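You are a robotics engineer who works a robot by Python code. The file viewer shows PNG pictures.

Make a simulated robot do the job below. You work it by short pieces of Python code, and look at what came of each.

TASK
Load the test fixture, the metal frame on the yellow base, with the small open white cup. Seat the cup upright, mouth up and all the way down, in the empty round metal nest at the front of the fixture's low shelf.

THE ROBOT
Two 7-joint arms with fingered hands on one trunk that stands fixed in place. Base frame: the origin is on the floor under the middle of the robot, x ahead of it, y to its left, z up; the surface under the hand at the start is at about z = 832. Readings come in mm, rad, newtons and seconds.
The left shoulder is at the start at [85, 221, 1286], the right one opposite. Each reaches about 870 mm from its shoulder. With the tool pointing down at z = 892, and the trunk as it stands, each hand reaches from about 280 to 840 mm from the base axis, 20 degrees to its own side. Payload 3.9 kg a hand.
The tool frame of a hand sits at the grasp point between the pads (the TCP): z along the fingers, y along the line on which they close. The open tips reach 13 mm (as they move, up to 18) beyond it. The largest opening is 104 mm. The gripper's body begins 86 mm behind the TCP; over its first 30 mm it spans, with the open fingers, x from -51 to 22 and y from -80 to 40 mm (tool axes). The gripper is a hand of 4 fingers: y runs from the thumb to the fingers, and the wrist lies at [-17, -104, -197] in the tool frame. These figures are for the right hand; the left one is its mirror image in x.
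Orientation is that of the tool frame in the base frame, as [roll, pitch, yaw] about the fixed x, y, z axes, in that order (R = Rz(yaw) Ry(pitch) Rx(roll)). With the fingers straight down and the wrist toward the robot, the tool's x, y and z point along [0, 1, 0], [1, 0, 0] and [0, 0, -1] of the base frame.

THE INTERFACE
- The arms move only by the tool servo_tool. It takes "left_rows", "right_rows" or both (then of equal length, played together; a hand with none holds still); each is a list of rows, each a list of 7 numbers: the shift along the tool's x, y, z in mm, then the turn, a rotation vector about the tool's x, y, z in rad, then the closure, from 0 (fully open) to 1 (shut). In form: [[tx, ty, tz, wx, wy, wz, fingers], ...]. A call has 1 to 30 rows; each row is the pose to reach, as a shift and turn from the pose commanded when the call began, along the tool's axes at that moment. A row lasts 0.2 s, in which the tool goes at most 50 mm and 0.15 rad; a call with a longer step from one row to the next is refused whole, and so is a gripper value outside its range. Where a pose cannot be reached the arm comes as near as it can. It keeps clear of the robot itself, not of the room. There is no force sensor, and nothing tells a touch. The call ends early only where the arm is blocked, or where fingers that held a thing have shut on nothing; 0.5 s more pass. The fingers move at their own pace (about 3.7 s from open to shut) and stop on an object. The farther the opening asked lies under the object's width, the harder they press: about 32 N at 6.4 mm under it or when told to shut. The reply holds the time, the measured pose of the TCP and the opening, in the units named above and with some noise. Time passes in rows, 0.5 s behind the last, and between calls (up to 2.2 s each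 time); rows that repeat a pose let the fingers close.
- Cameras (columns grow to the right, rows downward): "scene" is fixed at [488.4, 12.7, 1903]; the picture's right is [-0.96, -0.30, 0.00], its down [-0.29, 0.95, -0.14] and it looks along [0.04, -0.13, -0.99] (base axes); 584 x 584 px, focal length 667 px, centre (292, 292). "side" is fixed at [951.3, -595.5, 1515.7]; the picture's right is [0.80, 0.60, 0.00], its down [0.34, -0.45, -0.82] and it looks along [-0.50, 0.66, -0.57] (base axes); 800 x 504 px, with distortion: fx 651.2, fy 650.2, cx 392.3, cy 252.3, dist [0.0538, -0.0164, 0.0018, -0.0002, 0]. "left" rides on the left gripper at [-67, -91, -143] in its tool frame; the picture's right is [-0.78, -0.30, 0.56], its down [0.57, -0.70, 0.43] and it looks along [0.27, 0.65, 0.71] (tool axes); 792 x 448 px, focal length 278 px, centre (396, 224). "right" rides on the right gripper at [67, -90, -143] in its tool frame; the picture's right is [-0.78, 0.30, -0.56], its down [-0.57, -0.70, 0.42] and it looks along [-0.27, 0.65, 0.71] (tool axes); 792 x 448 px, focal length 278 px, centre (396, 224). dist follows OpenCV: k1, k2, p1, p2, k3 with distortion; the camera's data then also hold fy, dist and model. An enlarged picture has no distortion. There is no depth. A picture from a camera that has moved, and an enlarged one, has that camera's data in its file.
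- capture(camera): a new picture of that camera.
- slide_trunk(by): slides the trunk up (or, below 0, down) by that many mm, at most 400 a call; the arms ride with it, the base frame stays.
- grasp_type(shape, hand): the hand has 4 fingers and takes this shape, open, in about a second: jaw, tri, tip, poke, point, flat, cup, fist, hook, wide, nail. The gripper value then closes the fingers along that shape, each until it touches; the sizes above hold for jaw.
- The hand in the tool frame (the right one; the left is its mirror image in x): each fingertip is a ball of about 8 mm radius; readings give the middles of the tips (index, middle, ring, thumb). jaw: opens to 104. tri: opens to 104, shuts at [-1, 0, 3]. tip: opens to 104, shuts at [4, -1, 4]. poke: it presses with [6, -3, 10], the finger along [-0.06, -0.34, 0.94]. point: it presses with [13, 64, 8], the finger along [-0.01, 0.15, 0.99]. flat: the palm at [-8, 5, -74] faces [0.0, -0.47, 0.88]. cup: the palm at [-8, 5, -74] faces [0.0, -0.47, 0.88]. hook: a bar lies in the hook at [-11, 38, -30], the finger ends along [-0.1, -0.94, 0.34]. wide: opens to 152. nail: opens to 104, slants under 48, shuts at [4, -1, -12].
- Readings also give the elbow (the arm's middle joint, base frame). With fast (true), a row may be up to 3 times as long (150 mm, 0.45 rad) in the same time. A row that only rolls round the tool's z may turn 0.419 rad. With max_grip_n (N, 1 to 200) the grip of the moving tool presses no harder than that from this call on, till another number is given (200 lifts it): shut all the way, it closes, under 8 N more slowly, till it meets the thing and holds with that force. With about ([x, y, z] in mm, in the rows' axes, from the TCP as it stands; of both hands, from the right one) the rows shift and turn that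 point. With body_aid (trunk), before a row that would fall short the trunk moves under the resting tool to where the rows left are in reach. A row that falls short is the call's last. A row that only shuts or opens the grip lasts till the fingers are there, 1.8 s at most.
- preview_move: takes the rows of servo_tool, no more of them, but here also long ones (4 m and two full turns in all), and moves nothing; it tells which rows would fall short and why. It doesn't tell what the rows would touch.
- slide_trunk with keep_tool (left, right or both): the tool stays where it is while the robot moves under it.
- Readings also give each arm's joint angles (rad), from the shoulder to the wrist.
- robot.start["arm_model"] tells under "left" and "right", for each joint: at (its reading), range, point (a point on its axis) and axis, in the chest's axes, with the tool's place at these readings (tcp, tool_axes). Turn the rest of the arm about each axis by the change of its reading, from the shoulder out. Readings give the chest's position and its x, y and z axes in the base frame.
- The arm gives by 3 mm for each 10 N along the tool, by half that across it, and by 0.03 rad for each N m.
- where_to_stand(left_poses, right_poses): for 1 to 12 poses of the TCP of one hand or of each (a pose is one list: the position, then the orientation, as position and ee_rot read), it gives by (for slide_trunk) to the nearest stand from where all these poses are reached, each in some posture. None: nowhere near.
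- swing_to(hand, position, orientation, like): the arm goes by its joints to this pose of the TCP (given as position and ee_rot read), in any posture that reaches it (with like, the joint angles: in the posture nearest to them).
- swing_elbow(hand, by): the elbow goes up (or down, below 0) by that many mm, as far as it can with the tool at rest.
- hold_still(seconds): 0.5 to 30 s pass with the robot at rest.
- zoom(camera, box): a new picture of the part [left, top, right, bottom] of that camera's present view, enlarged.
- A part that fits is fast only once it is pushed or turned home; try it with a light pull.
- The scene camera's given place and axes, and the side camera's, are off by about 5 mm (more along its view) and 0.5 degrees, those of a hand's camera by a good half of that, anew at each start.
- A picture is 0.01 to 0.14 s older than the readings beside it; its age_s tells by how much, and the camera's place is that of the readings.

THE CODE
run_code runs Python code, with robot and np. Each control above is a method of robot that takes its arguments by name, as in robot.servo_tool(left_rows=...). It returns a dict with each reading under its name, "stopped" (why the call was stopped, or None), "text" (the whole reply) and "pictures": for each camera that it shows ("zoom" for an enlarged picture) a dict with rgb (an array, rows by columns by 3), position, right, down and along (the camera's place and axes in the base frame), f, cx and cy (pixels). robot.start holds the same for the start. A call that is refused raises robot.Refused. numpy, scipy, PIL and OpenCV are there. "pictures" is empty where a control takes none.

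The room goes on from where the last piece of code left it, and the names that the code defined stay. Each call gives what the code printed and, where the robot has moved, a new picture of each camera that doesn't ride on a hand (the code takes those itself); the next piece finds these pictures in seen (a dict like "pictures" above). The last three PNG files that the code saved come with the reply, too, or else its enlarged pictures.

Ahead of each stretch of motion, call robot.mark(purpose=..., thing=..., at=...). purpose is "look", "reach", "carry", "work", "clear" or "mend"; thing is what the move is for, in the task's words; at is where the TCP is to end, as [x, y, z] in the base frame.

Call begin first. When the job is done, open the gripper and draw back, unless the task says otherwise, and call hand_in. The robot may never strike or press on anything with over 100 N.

Request:
begin()

```text
The code runs in /workdir/runs/start0.
time: 0.0
left_position: [564.3, 175.9, 1227.2]
left_ee_rot: [-3.14, 0.0, 1.57]
left_finger_gap: 103.7
left_shape: jaw
left_fingertips: [[-12.6, 58.7, 3.0], [9.9, 60.3, 4.2], [34.7, 60.0, -0.3], [0.7, -60.1, 0.9]]
left_joint angles: [0.853, 0.812, -0.342, 2.128, 0.827, -1.908, 0.878]
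left_elbow: [296.3, 392.4, 1180.5]
right_position: [515.5, -319.0, 1255.3]
right_ee_rot: [3.141, 0.002, 1.572]
right_finger_gap: 103.9
right_shape: jaw
right_fingertips: [[12.2, 59.2, 2.8], [-11.3, 59.9, 4.2], [-35.1, 59.5, 0.4], [0.2, -60.1, 0.3]]
right_joint angles: [0.431, 1.536, 0.059, 2.215, 1.398, -1.487, 0.764]
right_elbow: [143.3, -504.3, 1291.7]
trunk travel left (down, up): [-732.0, 208.0]
chest position: [1.6, -0.5, 1278.0]
chest axes: [[1.0, 0.0, -0.0002], [0.0, 1.0, 0.0001], [0.0002, -0.0001, 1.0]]
at 0 s; pictures: scene, side
```

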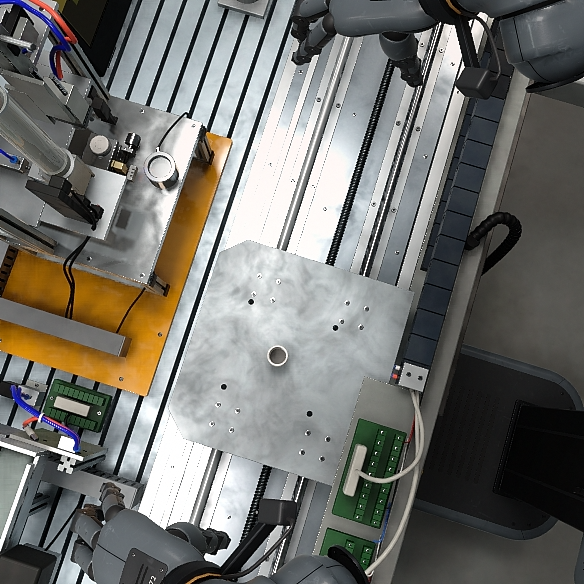

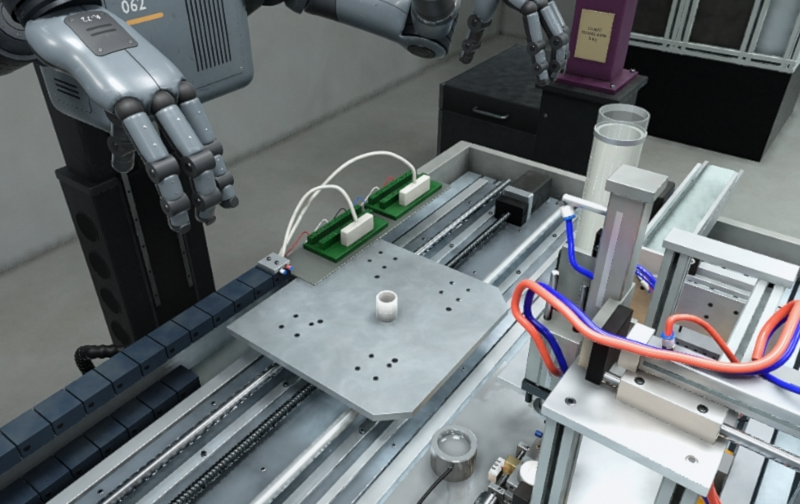

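```python
from PIL import Image
import json
def sv(p,n): Image.fromarray(p['rgb']).save(n)
Z={}
for n,c,b in [('sc_cup','scene',[229,307,326,404]),('sc_nest','scene',[112,120,209,217]),('si_cup','side',[326,265,446,345]),('si_nest','side',[390,405,520,495])]:
    r=robot.zoom(camera=c,box=b)
    Z[n]=r['pictures']['zoom']
    p=Z[n]
    print(n,p['rgb'].shape,{k:v for k,v in p.items() if k!='rgb'})
    sv(p,n+'.png')
print(robot.start.keys())
print(robot.start['arm_model'])
```

```text
sc_cup (584, 584, 3) {'position': array([ 488.4,   12.7, 1903. ]), 'right': array([-0.9554, -0.2952,  0.    ]), 'down': array([-0.2924,  0.9464, -0.1371]), 'along': array([ 0.0405, -0.131 , -0.9906]), 'f': 4016.2, 'cx': 379.3, 'cy': -90.3, 'age_s': 0.091}
sc_nest (584, 584, 3) {'position': array([ 488.4,   12.7, 1903. ]), 'right': array([-0.9554, -0.2952,  0.    ]), 'down': array([-0.2924,  0.9464, -0.1371]), 'along': array([ 0.0405, -0.131 , -0.9906]), 'f': 4016.2, 'cx': 1083.7, 'cy': 1035.5, 'age_s': 0.091}
si_cup (506, 800, 3) {'position': array([ 951.3, -595.5, 1515.7]), 'right': array([0.799 , 0.6013, 0.    ]), 'down': array([ 0.341 , -0.4532, -0.8236]), 'along': array([-0.4952,  0.6581, -0.5671]), 'f': 4118.0, 'cx': 439.8, 'cy': -80.4, 'age_s': 0.115}
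si_nest (506, 800, 3) {'position': array([ 951.3, -595.5, 1515.7]), 'right': array([0.799 , 0.6013, 0.    ]), 'down': array([ 0.341 , -0.4532, -0.8236]), 'along': array([-0.4952,  0.6581, -0.5671]), 'f': 3702.1, 'cx': 45.4, 'cy': -864.1, 'age_s': 0.115}
dict_keys(['stopped', 'text', 'time', 'left_position', 'left_ee_rot', 'left_finger_gap', 'left_shape', 'left_fingertips', 'left_joint angles', 'left_elbow', 'right_position', 'right_ee_rot', 'right_finger_gap', 'right_shape', 'right_fingertips', 'right_joint angles', 'right_elbow', 'trunk travel left (down, up)', 'chest position', 'chest axes', 'pictures', 'arm_model'])
{'left': {'at': [0.85312, 0.81245, -0.34243, 2.12773, 0.82798, -1.90764, 0.8772], 'range': [[-1.15192, 2.96706], [-0.40143, 2.56563], [-2.56563, 2.56563], [0.03491, 2.51327], [-2.86234, 2.86234], [-2.00713, 2.00713], [-3.00197, 3.00197]], 'point': [[69.8, 153.6, 0.1], [85.2, 221.0, 6.8], [142.2, 276.4, -28.1], [297.3, 391.8, -95.1], [356.6, 321.7, -29.2], [460.2, 193.0, 144.6], [493.3, 193.0, 100.7]], 'axis': [[0.0001, -0.9554, -0.2955], [0.6575, -0.2226, 0.7198], [-0.6566, -0.6378, 0.4026], [0.1272, -0.6198, -0.7744], [-0.2841, 0.7252, -0.6272], [-0.6139, -0.64, -0.4621], [-0.6013, -0.0001, 0.7991]], 'slides': [False, False, False, False, False, False, False], 'tcp': [564.5, 176.2, -52.0], 'tool_axes': [[-0.0008, 1.0, -0.0004], [1.0, 0.0008, -0.0007], [-0.0007, -0.0004, -1.0]]}, 'right': {'at': [0.43057, 1.53641, 0.05986, 2.21412, 1.39853, -1.48667, 0.76393], 'range': [[-1.15192, 2.96706], [-0.40143, 2.56563], [-2.56563, 2.56563], [0.03491, 2.51327], [-2.86234, 2.86234], [-2.00713, 2.00713], [-3.00197, 3.00197]], 'point': [[69.8, -153.5, 0.1], [78.4, -222.4, 1.9], [90.2, -308.4, 1.4], [144.3, -505.3, 13.7], [231.5, -451.5, 61.6], [410.3, -336.1, 172.0], [443.4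, -336.0, 128.1]], 'axis': [[-0.0001, -0.9553, 0.2956], [-0.9086, -0.1234, -0.3989], [0.137, -0.9906, -0.0057], [-0.4482, -0.0671, 0.8914], [0.6246, 0.6899, 0.3659], [0.5533, -0.7216, 0.4161], [0.6017, 0.0008, -0.7987]], 'slides': [False, False, False, False, False, False, False], 'tcp': [514.7, -319.1, -24.5], 'tool_axes': [[-0.0011, 1.0, 0.0002], [1.0, 0.0011, -0.0002], [-0.0002, 0.0002, -1.0]]}}
at 0 s; pictures: sc_nest.png, si_cup.png, si_nest.png
```

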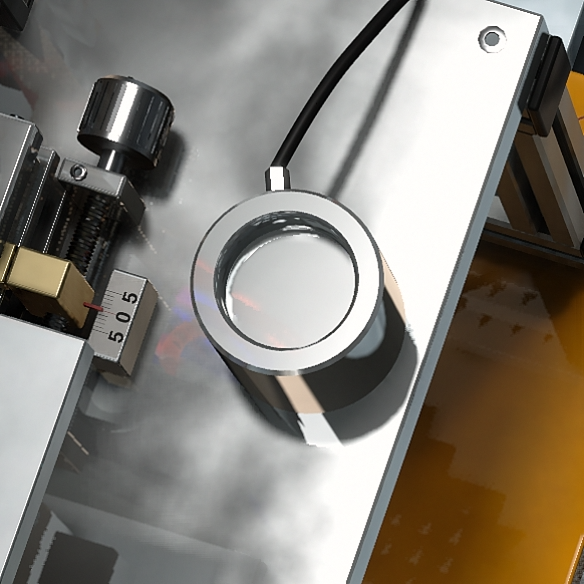

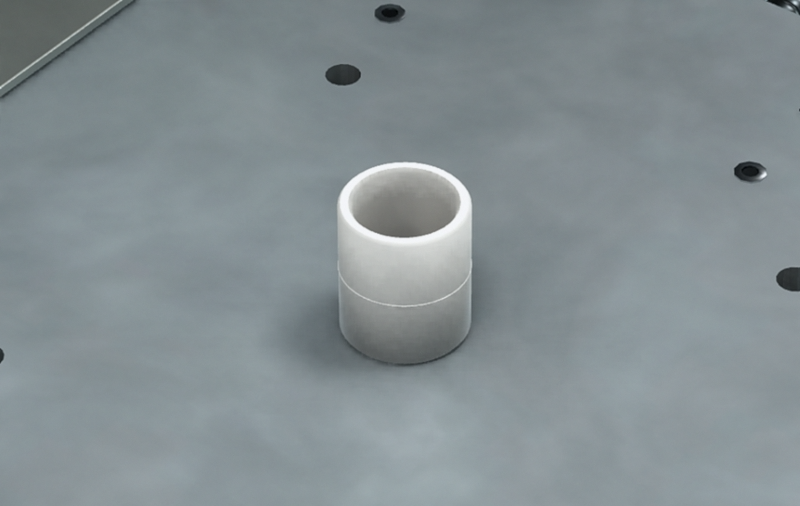

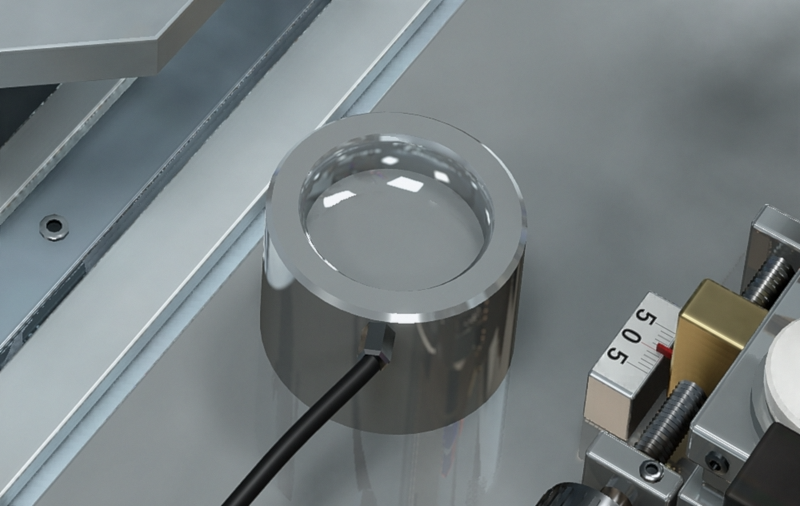

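View /workdir/runs/start0/sc_cup.png

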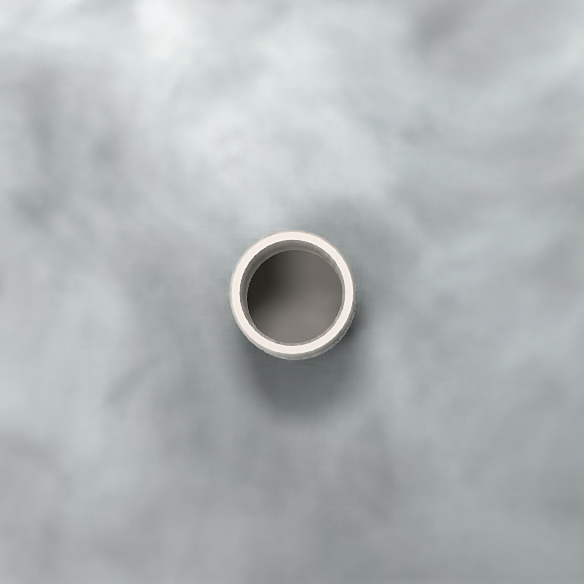

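```python
r=robot.zoom(camera='scene',box=[0,40,260,300]); Z['sc_fix']=r['pictures']['zoom']; sv(Z['sc_fix'],'sc_fix.png')
for h in ['left','right']:
    r=robot.capture(camera=h); Z[h+'0']=r['pictures'][h]; sv(Z[h+'0'],h+'0.png')
    print({k:v for k,v in Z[h+'0'].items() if k!='rgb'})
```

```text
{'position': array([ 474.3,  109.3, 1370.3]), 'right': array([-0.2961, -0.7756, -0.5576]), 'down': array([-0.7018,  0.5726, -0.4238]), 'along': array([ 0.6479,  0.2658, -0.7138]), 'f': 277.6, 'cx': 396.0, 'cy': 224.0, 'age_s': 0.1}
{'position': array([ 424.5, -251.9, 1397.1]), 'right': array([ 0.2969, -0.7759,  0.5566]), 'down': array([-0.7011, -0.5728, -0.4245]), 'along': array([ 0.6482, -0.2642, -0.7141]), 'f': 277.6, 'cx': 396.0, 'cy': 224.0, 'age_s': 0.116}
at 0 s; pictures: sc_fix.png, left0.png, right0.png
```

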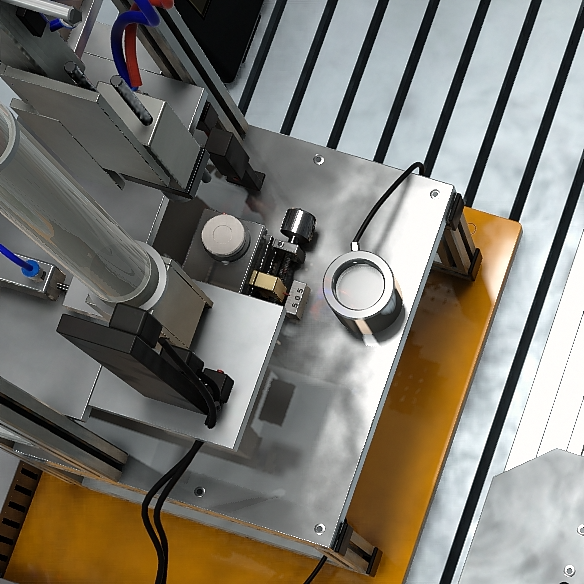

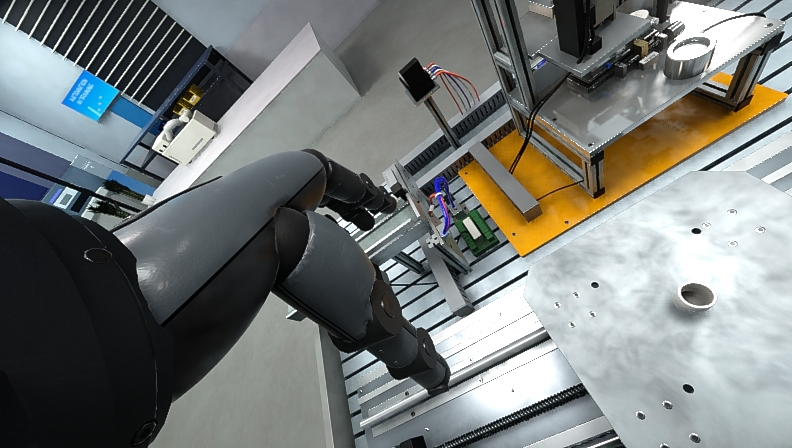

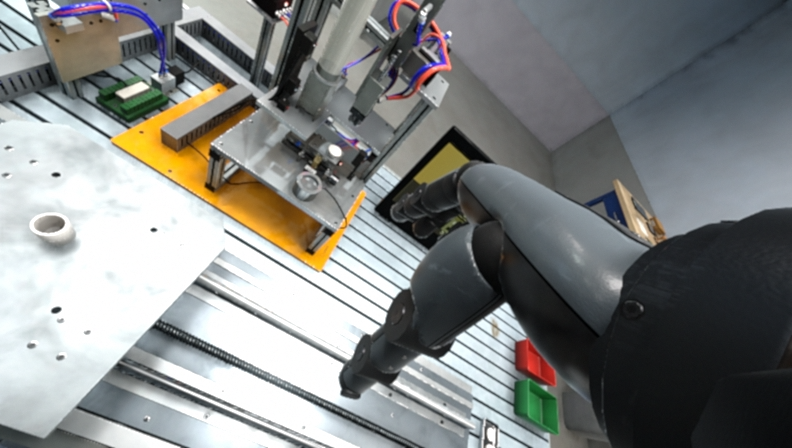

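```python
def zm(n,c,cx,cy,w,h):
    r=robot.zoom(camera=c,box=[int(cx-w/2),int(cy-h/2),int(cx+w/2),int(cy+h/2)]); Z[n]=r['pictures']['zoom']; sv(Z[n],n+'.png'); return Z[n]
zm('l_cup','left',696,297,132,76); zm('l_nest','left',690,56,132,76)
zm('r_cup','right',66,229,132,76); zm('r_nest','right',308,185,132,76)
Image.fromarray(np.vstack([Z['l_cup']['rgb'],Z['l_nest']['rgb']])).save('l2.png')
Image.fromarray(np.vstack([Z['r_cup']['rgb'],Z['r_nest']['rgb']])).save('r2.png')
for n in ['l_cup','l_nest','r_cup','r_nest']: print(n,Z[n]['rgb'].shape,Z[n]['f'],Z[n]['cx'],Z[n]['cy'])
```

```text
l_cup (448, 792, 3) 1636.3 -1372.4 -206.3
l_nest (448, 792, 3) 1636.3 -1337.1 1214.3
r_cup (448, 792, 3) 1636.3 2334.3 194.5
r_nest (448, 792, 3) 1636.3 914.7 453.9
at 0 s; pictures: r_nest.png, l2.png, r2.png
```

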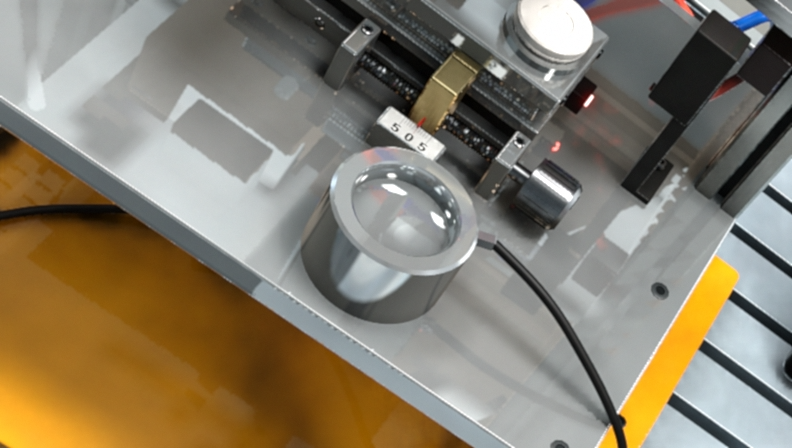

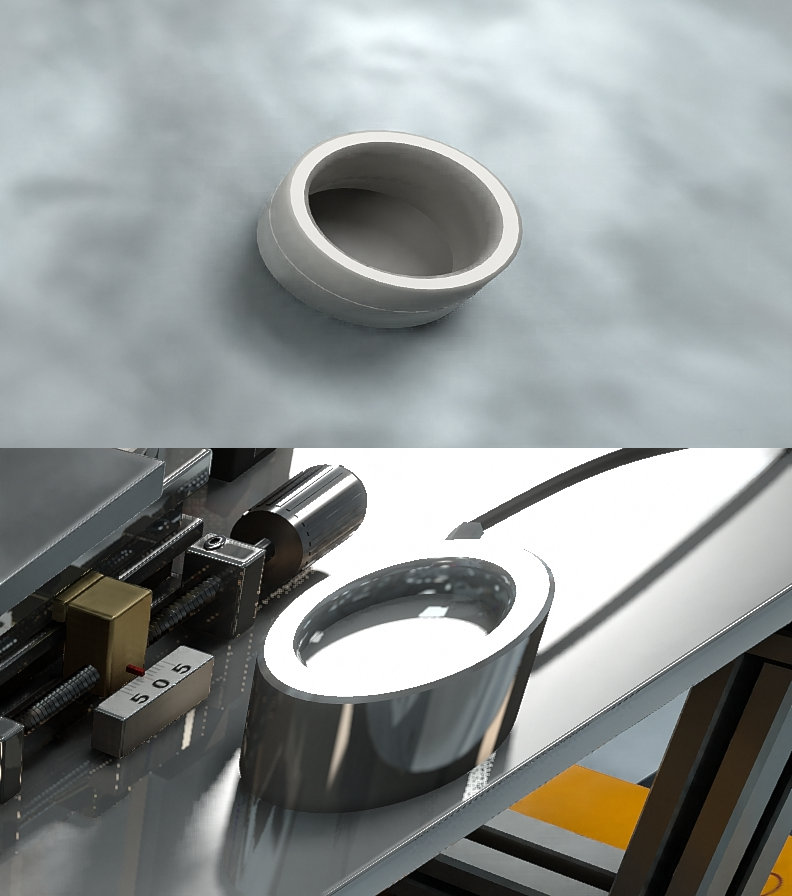

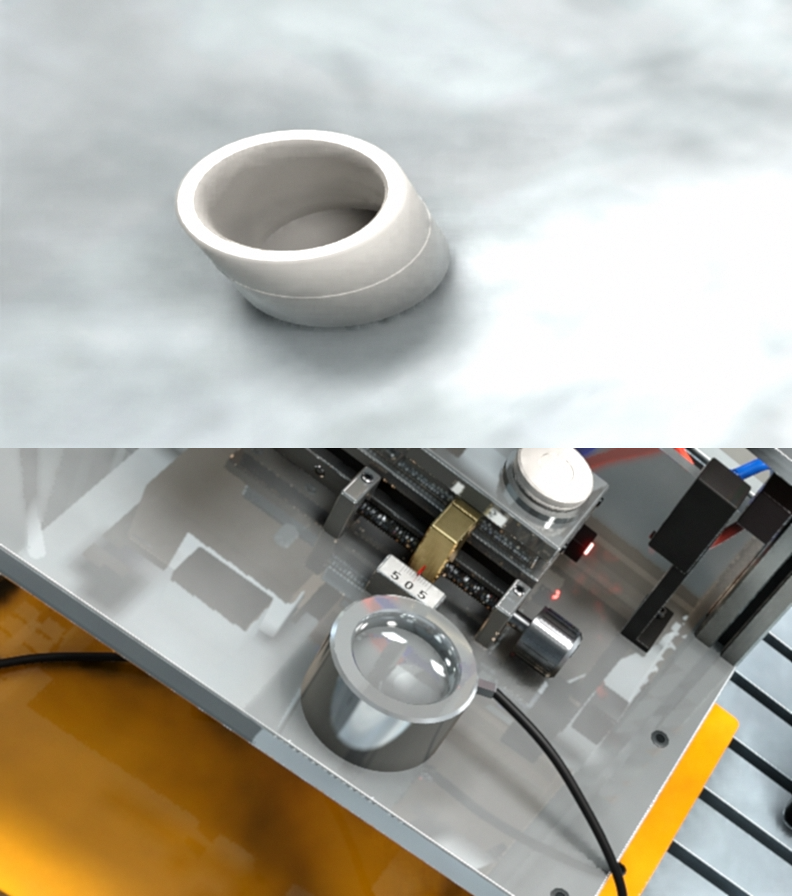

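```python
from scipy.optimize import least_squares
from scipy.spatial.transform import Rotation as Rot
import cv2
def ray(p,u,v):
    d=p['along']+p['right']*(u-p['cx'])/p['f']+p['down']*(v-p['cy'])/p['f']
    return np.array(p['position'],float),d/np.linalg.norm(d)
def proj(p,X):
    X=np.atleast_2d(X)-p['position']
    z=X@p['along']
    return np.stack([p['cx']+p['f']*(X@p['right'])/z,p['cy']+p['f']*(X@p['down'])/z],1)
def tri(obs):
    A=np.zeros((3,3));b=np.zeros(3);rs=[]
    for p,u,v in obs:
        if isinstance(p,str): p=Z[p]
        o,d=ray(p,u,v);M=np.eye(3)-np.outer(d,d);A+=M;b+=M@o;rs.append((o,M))
    X=np.linalg.solve(A,b)
    return X,[np.round(M@(o-X),1) for o,M in rs]
def onz(p,u,v,z):
    if isinstance(p,str): p=Z[p]
    o,d=ray(p,u,v);return o+d*(z-o[2])/d[2]
np.set_printoptions(precision=2,suppress=True)
print(tri([('sc_cup',292,293),('si_cup',404.5,202),('l_cup',404,209),('r_cup',292,195)]))
print(tri([('sc_nest',286,280),('si_nest',396,213),('l_nest',406,618-448),('r_nest',405,210)]))
```

```text
(array([516.33, -22.1 , 941.56]), [array([4. , 2. , 0.1]), array([-4.7, -2.2,  1.4]), array([ 2.6,  1.8, -0.3]), array([-1.9, -1.6, -1.2])])
(array([ 750.  , -221.54,  999.28]), [array([5.2, 0.1, 1.5]), array([-3.5, -1.1,  0.6]), array([2.5, 0.8, 1.2]), array([-4.2,  0.2, -3.3])])
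at 0 s; pictures: none, as the robot has not moved
```

```python
# sizes from single views, with the depth from the triangulation
def size(n,X,px): p=Z[n]; return px*((np.array(X)-p['position'])@p['along'])/p['f']
print('cup OD',size('si_cup',[516,-22,941],472-337), size('sc_cup',[516,-22,941],355-229.5))
print('nest OD/ID',size('si_nest',[750,-221,999],527-265),size('si_nest',[750,-221,999],494-299),size('sc_nest',[750,-221,999],383-190),size('sc_nest',[750,-221,999],359-213))
def height(n,top,bot,z):
    T=onz(n,*top,z)
    f=lambda h:(proj(Z[n],T-[0,0,h[0]])[0]-bot)
    s=least_squares(f,[10.]);return s.x,s.fun
print('cup h',height('si_cup',(404.5,243),(405,364),941.5))
print('nest depth',height('si_nest',(394,134),(392,169),999.3))
print('nest h',height('si_nest',(400,314),(390,434),999.3))
zm('r_fix','right',350,110,390,220); zm('l_fix','left',620,90,320,180); zm('si_fix','side',600,290,400,420)
```

```text
cup OD 30.12399048081593 29.95540507195857
nest OD/ID 45.23396136246995 33.66649796061695 45.01404230367014 34.052073452517305
cup h (array([35.08]), array([ 0.44, -0.  ]))
nest depth (array([9.32]), array([-0.64, -0.05]))
nest h (array([32.34]), array([-0., -0.]))
at 0 s; pictures: r_fix.png, l_fix.png, si_fix.png
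```

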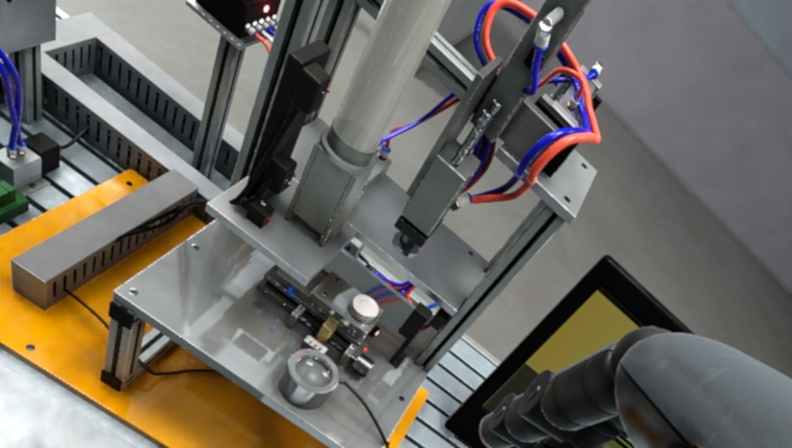

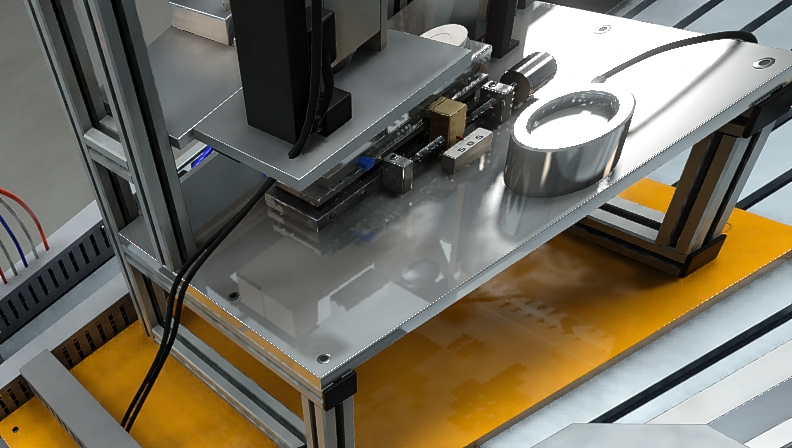

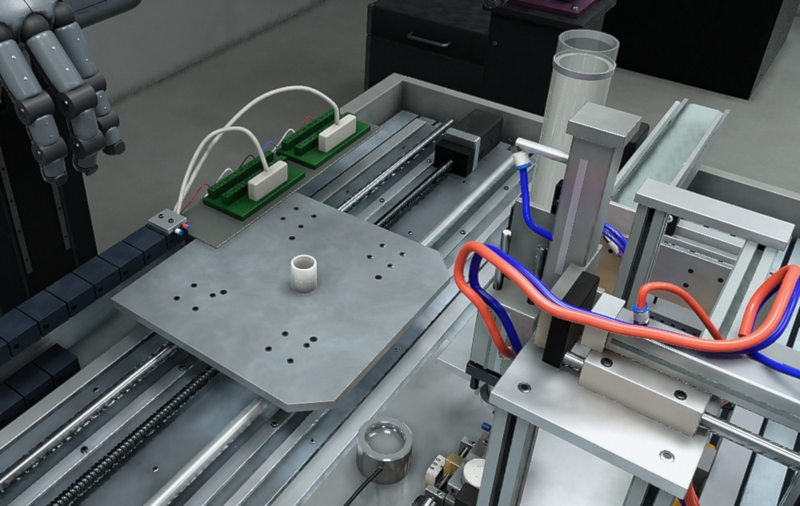

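```python
print('upper shelf corner',tri([('sc_fix',283,305),('r_fix',309,279),('l_fix',471,51)]))
print('shelf corner L',tri([('sc_fix',333,546),('r_fix',114,290),('l_fix',321,378)]))
print('shelf corner R',tri([('sc_fix',454,185),('left0',783,22)]))
print('lid',tri([('sc_fix',222,235),('r_fix',366,306),('si_fix',477,471)]))
print('hose low end',tri([('sc_fix',134,86),('r_fix',468,199),('si_fix',510,355)]))
print('tube top',tri([('sc_fix',-28,135),('si_fix',584,62)]))
print('top plate corner',tri([('r_fix',574,216),('si_fix',490,394)]))
print('hose top',tri([('r_fix',596,137),('si_fix',468,246)]))
print('slider front low',tri([('sc_fix',183,192),('r_fix',402,216)]))
print('rod top',tri([('sc_fix',117,82),('r_fix',498,103),('si_fix',543,250)]))
print(robot.where_to_stand(right_poses=[[516,-22,935,3.1416,0,1.571],[750,-221,1020,3.1416,0,1.571],[750,-221,1070,3.1416,0,1.571]])['text'])
```

```text
upper shelf corner (array([ 773.01, -180.57, 1060.35]), [array([ 2.1, -0.4,  0.8]), array([-3.3,  1.5, -3. ]), array([ 1.2, -1.1,  2.2])])
shelf corner L (array([725.02, -62.54, 963.78]), [array([ 1.1, -0.7,  0.3]), array([-3.5,  1. , -1.9]), array([ 2.4, -0.2,  1.6])])
shelf corner R (array([ 728.13, -312.12,  966.19]), [array([-0.9, -0.5, -0.1]), array([0.9, 0.5, 0.1])])
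lid (array([ 830.85, -221.77, 1020.19]), [array([7.5, 1.1, 2.7]), array([-2.9, -0.2, -3.1]), array([-4.5, -0.9,  0.5])])
hose low end (array([ 843.92, -242.76, 1165.07]), [array([ 6.6, -1.5,  3.8]), array([-2.7,  1.9, -4.7]), array([-3.9, -0.4,  0.9])])
tube top (array([ 824.45, -151.84, 1324.93]), [array([3.7, 1.8, 1.7]), array([-3.7, -1.8, -1.7])])
top plate corner (array([ 855.14, -311.65, 1201.26]), [array([-0.1, -0.2, -0.2]), array([0.1, 0.2, 0.2])])
hose top (array([ 819.35, -283.17, 1264.78]), [array([-0.1, -0.3, -0.3]), array([0.1, 0.3, 0.3])])
slider front low (array([ 826.69, -209.48, 1120.93]), [array([ 0.7, -1.7,  0.8]), array([-0.7,  1.7, -0.8])])
rod top (array([ 834.43, -220.83, 1230.7 ]), [array([-5.1, -2. , -1.9]), array([ 0.3, -0.4,  0.6]), array([4.8, 2.4, 1.2])])
by: 0.0
at 0 s; pictures: scene, side
```

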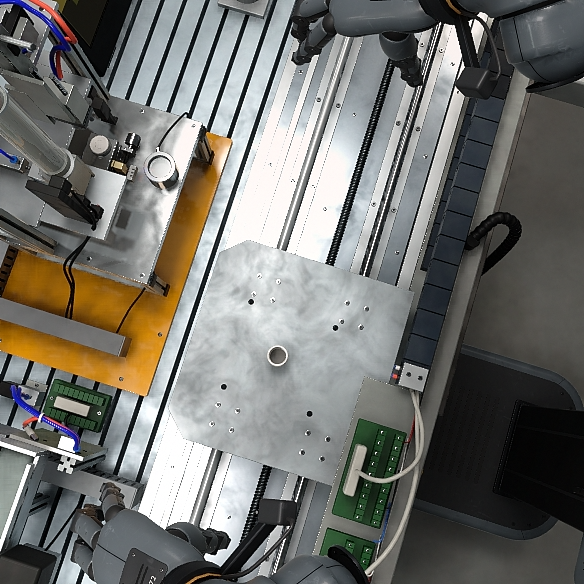

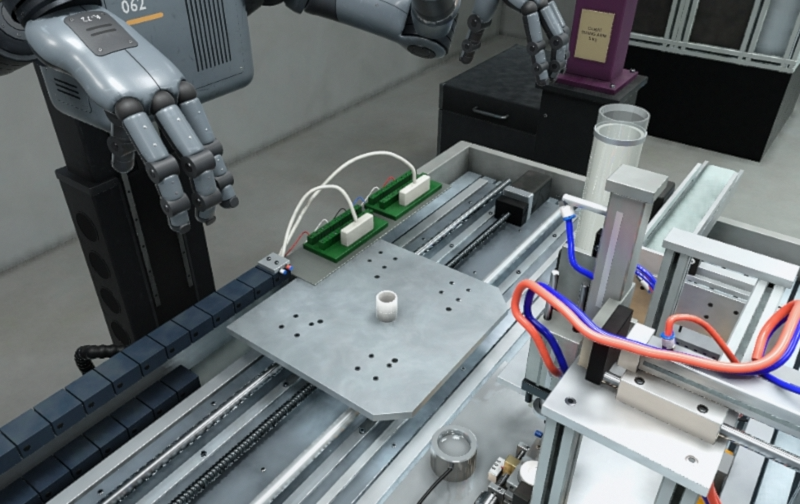

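```python
R0=np.array([[0,1,0],[1,0,0],[0,0,-1.]]).T
def Rof(r): return Rot.from_euler('xyz',r['right_ee_rot']).as_matrix()
cmd={'p':np.array(robot.start['right_position'],float),'R':Rof(robot.start),'g':0.0}
def rows_for(pts,gs,Rs=None):
    out=[]
    for i,(p,g) in enumerate(zip(pts,gs)):
        t=cmd['R'].T@(np.array(p)-cmd['p'])
        w=np.zeros(3) if Rs is None else Rot.from_matrix(cmd['R'].T@Rs[i]).as_rotvec()
        out.append([*map(float,t),*map(float,w),float(g)])
    return out
def ease(n): s=np.arange(1,n+1)/n; return 3*s**2-2*s**3
def bez(P,n):
    P=[np.array(p,float) for p in P]
    def B(t):
        Q=P
        while len(Q)>1: Q=[a*(1-t)+b*t for a,b in zip(Q[:-1],Q[1:])]
        return Q[0]
    ts=np.linspace(0,1,400);C=np.array([B(t) for t in ts]);L=np.r_[0,np.cumsum(np.linalg.norm(np.diff(C,axis=0),axis=1))]
    return [B(np.interp(s*L[-1],L,ts)) for s in ease(n)]
def show(r):
    for k in ['stopped','time','right_position','right_ee_rot','right_finger_gap','right_fingertips','right_joint angles','right_elbow','chest position','left_position']: print(k,r.get(k))
def go(pts,gs,Rs=None,**kw):
    r=robot.servo_tool(right_rows=rows_for(pts,gs,Rs),**kw)
    cmd['p']=np.array(pts[-1],float);cmd['g']=gs[-1]
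    if Rs is not None: cmd['R']=Rs[-1]
    show(r);return r
pts=bez([cmd['p'],[516,-120,1200],[516,-21,1100],[516,-21,985]],15)
gs=list(np.linspace(0,0.42,16)[1:])
print(robot.preview_move(right_rows=rows_for(pts,gs))['text'])
P2=[[516,-21,985],[516,-21,935],[540,-50,1050],[690,-221,1060],[750,-221,1050],[750,-221,1015]]
print(robot.preview_move(right_rows=rows_for(P2,[0.5]*6))['text'])
```

```text
every row is in reach
right fingertips at the last pose, as now bent (base frame): [[574.0, -9.0, 982.0], [575.0, -32.0, 981.0], [574.0, -56.0, 985.0], [455.0, -21.0, 984.0]]
every row is in reach
right fingertips at the last pose, as now bent (base frame): [[808.0, -209.0, 1011.0], [809.0, -232.0, 1010.0], [808.0, -256.0, 1014.0], [689.0, -221.0, 1013.0]]
at 0 s; pictures: scene, side
```

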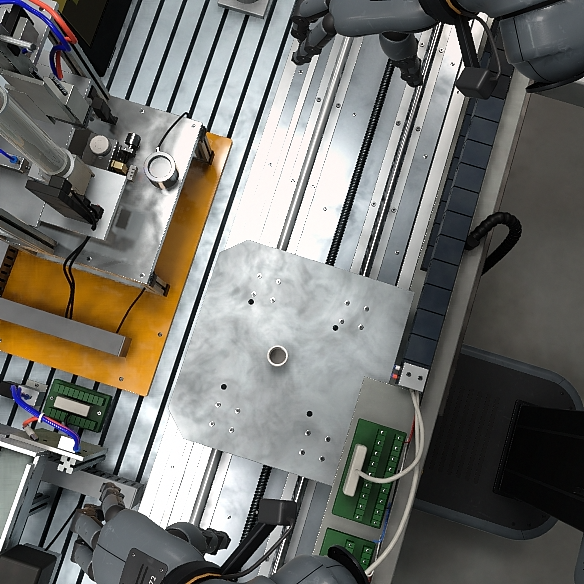

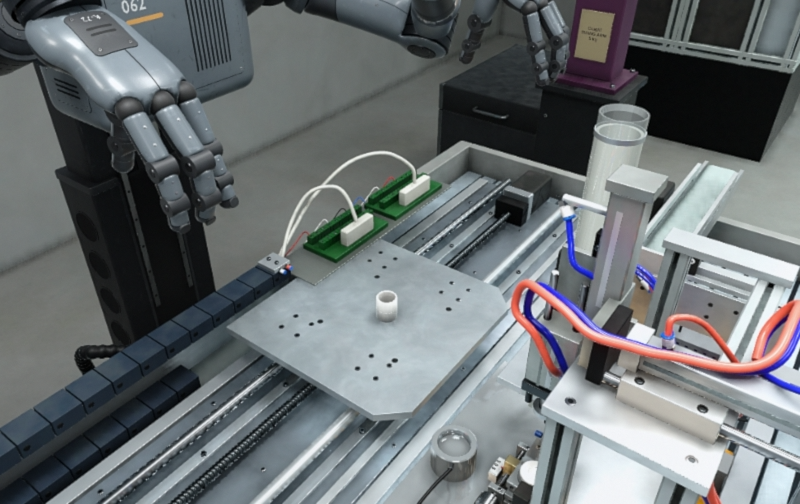

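```python
sc=robot.start['pictures']['scene']; si=robot.start['pictures']['side']
LM={'h1':onz(sc,251,302,906),'h2':onz(sc,335,328,906),'h3':onz(sc,223.5,386.5,906),'h4':onz(sc,309.5,413.5,906),
    's1':onz('sc_fix',319,159,966),'s2':onz('sc_fix',435,194,966),'s3':onz('sc_fix',320,528,966),'s4':onz('sc_fix',199,491,966)}
for k in LM: LM[k]=LM[k]-[4,1.5,0]
SZ={'scene':(584,584),'side':(800,504),'left':(792,448),'right':(792,448)}
def zat(cam,X,mag=6,full=None):
    if full is None: full=robot.capture(camera=cam)['pictures'][cam]
    u,v=proj(full,X)[0];W,H=SZ[cam];w,h=W/mag,H/mag
    if not(0<u<W and 0<v<H): return None
    l=min(max(u-w/2,0),W-w);t=min(max(v-h/2,0),H-h)
    r=robot.zoom(camera=cam,box=[int(l),int(t),int(l+w),int(t+h)]);p=r['pictures']['zoom'];p['read']={k:v for k,v in r.items() if k not in('pictures','text')};return p
def crop(p,X,s=60,k=1):
    u,v=np.round(proj(p,X)[0]).astype(int)
    im=np.pad(p['rgb'],((s*2,s*2),(s*2,s*2),(0,0)))
    c=im[v+s:v+3*s,u+s:u+3*s]
    return cv2.resize(c,None,fx=k,fy=k,interpolation=cv2.INTER_CUBIC),(u-s,v-s)
L0={};rowsim=[]
for cam in SZ:
    full=robot.capture(camera=cam)['pictures'][cam];row=[]
    for k,X in LM.items():
        p=zat(cam,X,full=full)
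        if p is None: row.append(np.zeros((120,120,3),np.uint8));continue
        L0[cam,k]=p;row.append(crop(p,X)[0])
    rowsim.append(np.hstack(row))
Image.fromarray(np.vstack(rowsim)).save('lm.png')
for k in LM:
    if ('right',k) in L0: p=L0['right',k];print(p['position'],p['along']*1000,p['read'].get('right_position'))
```

```text
[ 424.5 -251.9 1397.1] [ 648.2 -264.2 -714.1] None
[ 424.5 -251.9 1397.1] [ 648.2 -264.2 -714.1] None
[ 424.5 -251.9 1397.1] [ 648.2 -264.2 -714.1] None
[ 424.5 -251.9 1397.1] [ 648.2 -264.2 -714.1] None
[ 424.5 -251.9 1397.1] [ 648.2 -264.2 -714.1] None
[ 424.5 -251.9 1397.1] [ 648.2 -264.2 -714.1] None
[ 424.5 -251.9 1397.1] [ 648.2 -264.2 -714.1] None
at 0 s; pictures: lm.png
```

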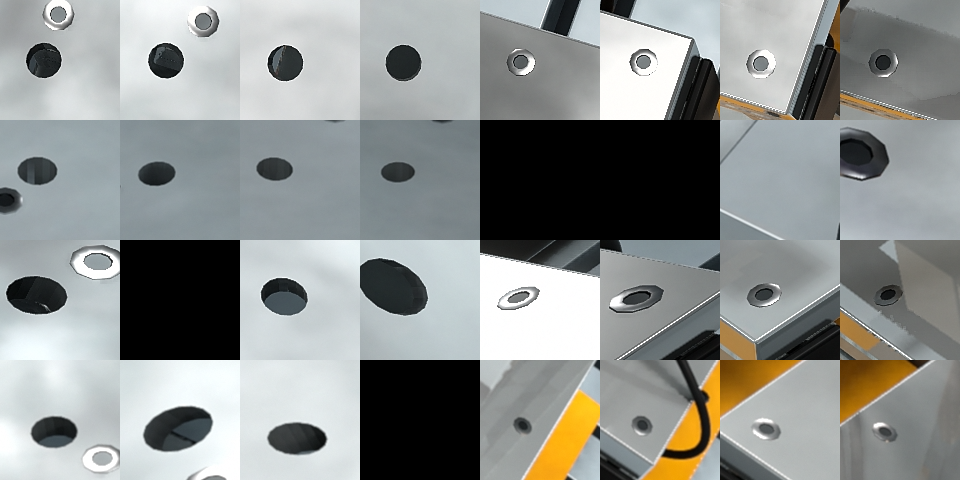

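```python
obs_px={'scene':[(43.5,60.5),(166,60.8),(285,62.5),(403.3,62.5),(521,62),(643,62),(761,63.5),(883.5,62.5)],
'side':[(37,170.7),(156.5,173.5),(274.7,168.8),(397.8,172),None,None,None,None],
'left':[(36.5,295.3),None,(284.3,296.5),(393.5,286.5),(518,297.5),(636,298.5),(764,294.7),(888,294.5)],
'right':[(54,431.7),(177.7,428.5),(297,438.5),None,(522,425),(642,425.3),(766,429),(885,431.5)]}
OBS=[]
for i,cam in enumerate(SZ):
    for j,k in enumerate(LM):
        o=obs_px[cam][j]
        if o is None: continue
        p=L0[cam,k];_,(u0,v0)=crop(p,LM[k])
        OBS.append((cam,0,p,k,u0+o[0]-120*j,v0+o[1]-120*i))
robot.mark(purpose='reach',thing='small open white cup',at=[516,-21,936])
r=robot.grasp_type(shape='tri',hand='right');show(r)
r=go(pts,gs,[R0]*15)
```

```text
stopped None
time 0.9
right_position [515.4, -319.1, 1255.4]
right_ee_rot [3.141, 0.002, 1.572]
right_finger_gap 103.9
right_fingertips [[12.2, 59.2, 2.8], [-11.3, 59.9, 4.2], [-29.8, -7.5, -50.7], [0.2, -60.1, 0.3]]
right_joint angles [0.431, 1.536, 0.059, 2.215, 1.398, -1.487, 0.764]
right_elbow [144.4, -507.5, 1292.3]
chest position [1.6, -0.5, 1278.0]
left_position [564.3, 175.9, 1227.2]
stopped None
time 4.4
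right_position [515.3, -18.3, 985.0]
right_ee_rot [3.141, 0.002, 1.572]
right_finger_gap 58.2
right_fingertips [[10.5, 36.5, 3.9], [-10.4, 36.8, 3.9], [-30.0, -6.8, -53.4], [-0.4, -37.9, 2.9]]
right_joint angles [0.873, 0.756, -1.22, 2.117, 0.415, -1.513, 1.485]
right_elbow [300.3, -367.7, 1160.2]
chest position [1.7, -0.3, 1278.0]
left_position [564.6, 176.0, 1227.0]
at 4 s; pictures: scene, side
```

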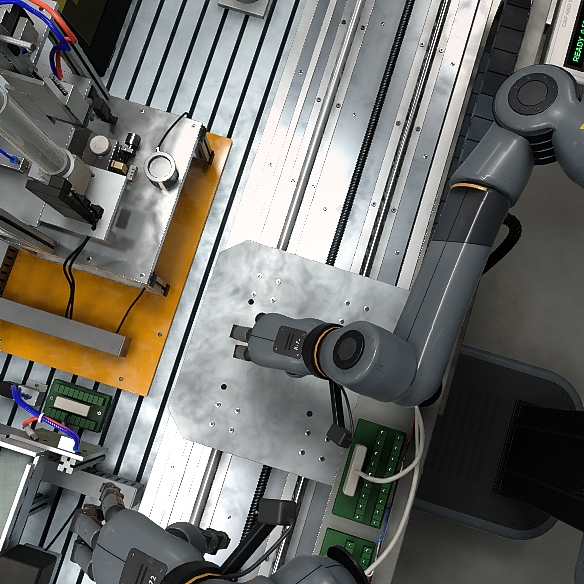

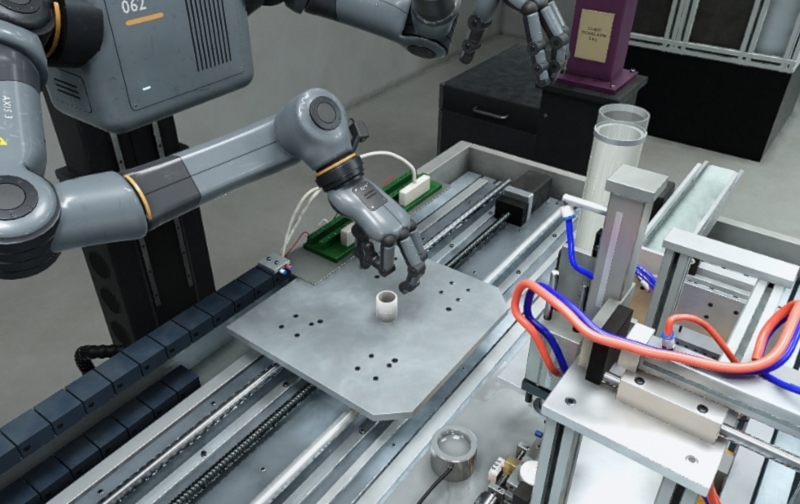

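```python
rd1=r
full=robot.capture(camera='right')['pictures']['right'];sv(full,'r1.png');Z['right1']=full
print(full['position'],full['along']*1000)
Z['r1_cup']=zat('right',[516,-22,925],mag=4,full=full);sv(Z['r1_cup'],'r1_cup.png')
Z['r1_nest']=zat('right',[750,-221,999],mag=6,full=full)
L1={};row=[]
for k,X in LM.items():
    p=zat('right',X,full=full,mag=4)
    if p is None: row.append(np.zeros((120,120,3),np.uint8));continue
    L1[k]=p;row.append(crop(p,X)[0])
im=np.hstack(row)
if Z['r1_nest'] is not None: im=np.vstack([np.pad(Z['r1_nest']['rgb'],((0,0),(0,960-792),(0,0))),im])
Image.fromarray(im).save('lm.png')
```

```text
[ 424.5   47.9 1126.3] [ 648.  -263.4 -714.7]
at 4 s; pictures: r1.png, r1_cup.png, lm.png
```

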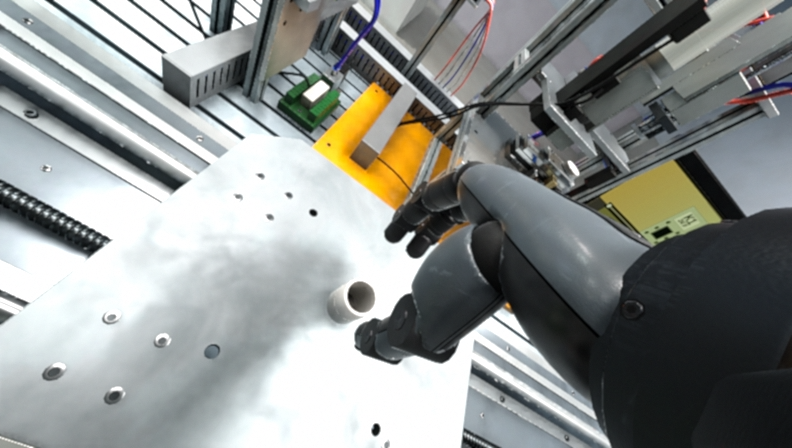

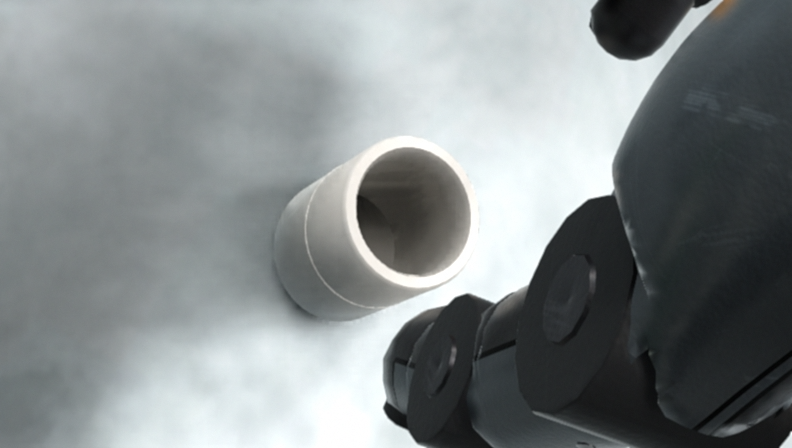

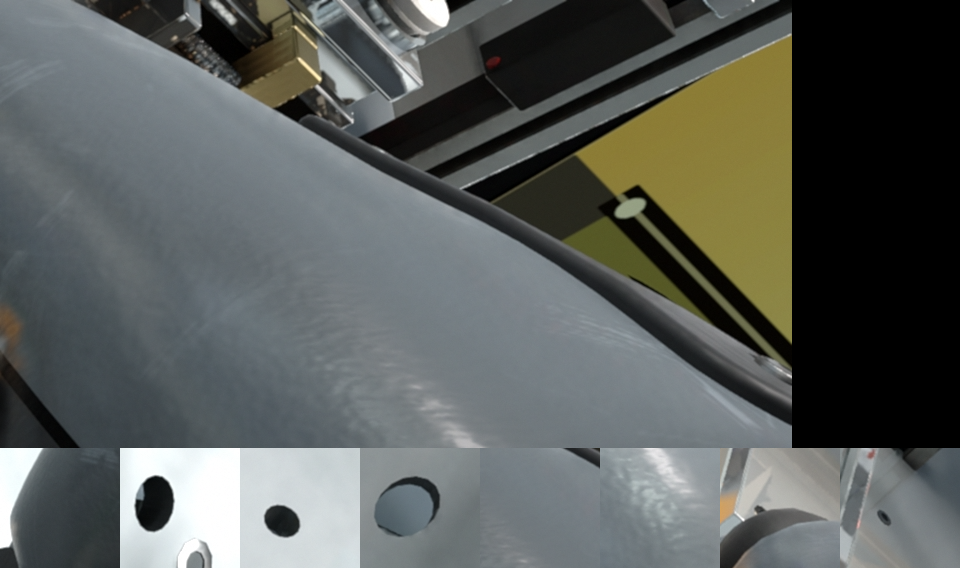

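```python
from scipy.ndimage import map_coordinates, gaussian_filter
def circ(C,rad,th,n=(0,0,1)):
    n=np.array(n,float);n/=np.linalg.norm(n);a=np.cross([0,1,0],n);a/=np.linalg.norm(a);b=np.cross(n,a)
    return np.array(C)+rad*(np.outer(np.cos(th),a)+np.outer(np.sin(th),b))
def fitrim(p,u,v,z,rad,sign,win=1.2,ths=None):
    g=gaussian_filter(p['rgb'].astype(float).mean(2),0.7)
    C=onz(p,u,v,z)
    th=np.linspace(0,2*np.pi,120,endpoint=False) if ths is None else ths
    for it in range(3):
        rr=np.linspace(rad-win,rad+win,81)
        V=np.array([map_coordinates(g,proj(p,circ(C,x,th))[:,::-1].T,order=1) for x in rr])
        D=np.gradient(gaussian_filter(V,(1.5,0)),axis=0);D=np.abs(D) if sign==0 else D*sign
        re=rr[D.argmax(0)];P=C[:2]+re[:,None]*np.c_[np.cos(th),np.sin(th)]
        s=least_squares(lambda x:np.linalg.norm(P-x[:2],axis=1)-x[2],[*C[:2],rad],loss='cauchy',f_scale=0.1)
        C=np.r_[s.x[:2],z];rad=s.x[2];win*=0.7
    return proj(p,C)[0],rad,np.median(np.abs(s.fun)),C
OB2=[]
for cam,pi,n,u,v in [('scene',0,'sc_cup',292,293),('side',0,'si_cup',404.5,202),('left',0,'l_cup',404,209),('right',0,'r_cup',292,195),('right',1,'r1_cup',414,211)]:
    uv,rad,e,C=fitrim(Z[n],u,v,941.5,12.5,1);print(n,uv,rad,e,C);OB2.append((cam,pi,Z[n],'cup',*uv))
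for cam,pi,n,u,v in [('scene',0,'sc_nest',286,280),('side',0,'si_nest',396,213),('left',0,'l_nest',406,170),('right',0,'r_nest',405,210)]:
    uv,rad,e,C=fitrim(Z[n],u,v,999.3,17,1,win=0.8);print(n,uv,rad,e,C);OB2.append((cam,pi,Z[n],'nest',*uv))
for j,k,o in [(1,'h2',(154.5,503.5)),(2,'h3',(282,521)),(3,'h4',(407,507)),(7,'s4',(884.5,518))]:
    _,(u0,v0)=crop(L1[k],LM[k]);OB2.append(('right',1,L1[k],k,u0+o[0]-120*j,v0+o[1]-448))
def corr(p,d,dp=None):
    A=np.array([p['right'],p['down'],p['along']]).T
    U,_,Vt=np.linalg.svd(A);A=U@Vt
    if dp is not None: d=d+dp
    q=dict(p);q['position']=p['position']+A@d[:3];B=A@Rot.from_rotvec(d[3:]).as_matrix()
    q['right'],q['down'],q['along']=B.T;return q
cams=list(SZ)
def BA(obs,fixed=[]):
    names=sorted({o[3] for o in obs});poses=sorted({o[1] for o in obs if o[0]=='right'})
    X0={k:tri([(o[2],o[4],o[5]) for o in obs if o[3]==k])[0] for k in names}
    sg={'scene':[3,3,6,.006,.006,.006],'side':[3,3,6,.006,.006,.006],'left':[2,2,3,.004,.004,.004],'right':[2,2,3,.004,.004,.004]}
    sp=np.array([.4,.4,.4,.001,.001,.001])
    def un(x):
        D={c:x[6*i:6*i+6]*sg[c] for i,c in enumerate(cams)}
        Pp={c:x[24+6*i:30+6*i]*sp for i,c in enumerate(poses)};o=24+6*len(poses)
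        return D,Pp,{k:X0[k]+x[o+3*i:o+3+3*i] for i,k in enumerate(names)},o
    def f(x):
        D,Pp,X,o=un(x);res=[x[:o]]
        for cam,pi,p,k,u,v in obs: res.append((proj(corr(p,D[cam],Pp[pi] if cam=='right' else None),X[k])[0]-[u,v])/0.8)
        for cam,p,Xf,u,v,s in fixed: res.append((proj(corr(p,D[cam]),Xf)[0]-[u,v])/s)
        for grp in (['h1','h2','h3','h4'],['s1','s2','s3','s4']):
            z=np.array([X[k][2] for k in grp]);res.append((z-z.mean())/0.1)
        return np.concatenate(res)
    s=least_squares(f,np.zeros(24+6*len(poses)+3*len(names)))
    D,Pp,X,o=un(s.x);cov=np.sqrt(np.diag(np.linalg.inv(s.jac.T@s.jac)))
    print('cost',2*s.cost,'rms',np.sqrt(np.mean(s.fun[o:]**2)))
    for c in cams: print(c,D[c][:3],D[c][3:]*1000)
    for c in poses: print('pose',c,Pp[c][:3],Pp[c][3:]*1000)
    for i,k in enumerate(names): print(k,X[k],cov[o+3*i:o+3*i+3])
    return D,Pp,X
D,Pp,XX=BA(OBS+OB2)
# fingertips overlay
def tipsW(r): return np.array(r['right_position'])+np.array(r['right_fingertips'])@Rof(r).T
def drawball(im,p,X,rad=8,col=(255,0,0)):
    d=X-p['position'];P=proj(p,circ(X,rad,np.linspace(0,6.283,60),d))
    cv2.polylines(im,[np.round(P*16).astype(np.int32)],True,col,1,cv2.LINE_AA,4)
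for cam,mag in [('right',2.5),('left',5),('side',5)]:
    p=zat(cam,np.array(rd1['right_position']),mag=mag);Z['tips1'+cam]=p;im=p['rgb'].copy()
    for X in tipsW(rd1): drawball(im,corr(p,D[cam]),X)
    Image.fromarray(im).save('t_'+cam+'.png')
```

```text
sc_cup [291.93 292.27] 12.591324199359887 0.028180117732646615 [520.4  -20.27 941.5 ]
si_cup [403.92 201.67] 12.555053227145413 0.04748539040100397 [510.37 -22.94 941.5 ]
l_cup [400.64 208.53] 12.535269268817476 0.027658016324887846 [519.19 -19.85 941.5 ]
r_cup [292.61 194.05] 12.158096163444045 0.05663093894801108 [514.42 -24.16 941.5 ]
r1_cup [414.72 210.01] 11.939886575277331 0.03309322607131904 [512.97 -17.62 941.5 ]
sc_nest [285.69 280.22] 16.946872126036006 0.02875625881980426 [ 755.67 -221.78  999.3 ]
si_nest [396.51 214.06] 16.250889846799126 0.12943309742816744 [ 746.44 -222.36  999.3 ]
l_nest [400.65 169.6 ] 16.90862110956494 0.06516851326731121 [ 754.38 -221.57  999.3 ]
r_nest [406.95 208.17] 16.494460664430154 0.10534305001553435 [ 744.17 -221.66  999.3 ]
cost 17.460303913841695 rms 0.26640599080262295
scene [2.17 0.43 5.23] [-1.06  1.27 -0.09]
side [2.24 1.43 1.63] [-2.51  4.91  4.08]
left [0.69 1.35 2.19] [-2.75  5.76  1.02]
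right [ 2.34 -1.18 -3.38] [3.27 1.67 0.73]
pose 0 [0.1  0.02 0.01] [-0.07 -0.04 -0.04]
pose 1 [-0.   -0.07 -0.07] [0.27 0.14 0.09]
cup [516.82 -20.45 938.41] [1.55 1.36 1.71]
h1 [579.77 -86.62 903.21] [1.59 1.37 1.75]
h2 [447.54 -86.45 903.23] [1.58 1.39 1.75]
h3 [579.99  45.54 903.21] [1.58 1.39 1.76]
h4 [447.67  45.64 903.2 ] [1.58 1.4  1.76]
nest [ 751.19 -221.2   997.09] [1.64 1.4  1.68]
s1 [ 811.95 -301.23  966.55] [1.76 1.49 1.73]
s2 [ 731.91 -301.2   966.51] [1.69 1.46 1.72]
s3 [732.16 -70.85 966.54] [1.6  1.37 1.72]
s4 [812.29 -71.   966.55] [1.67 1.41 1.72]
at 4 s; pictures: t_right.png, t_left.png, t_side.png
```

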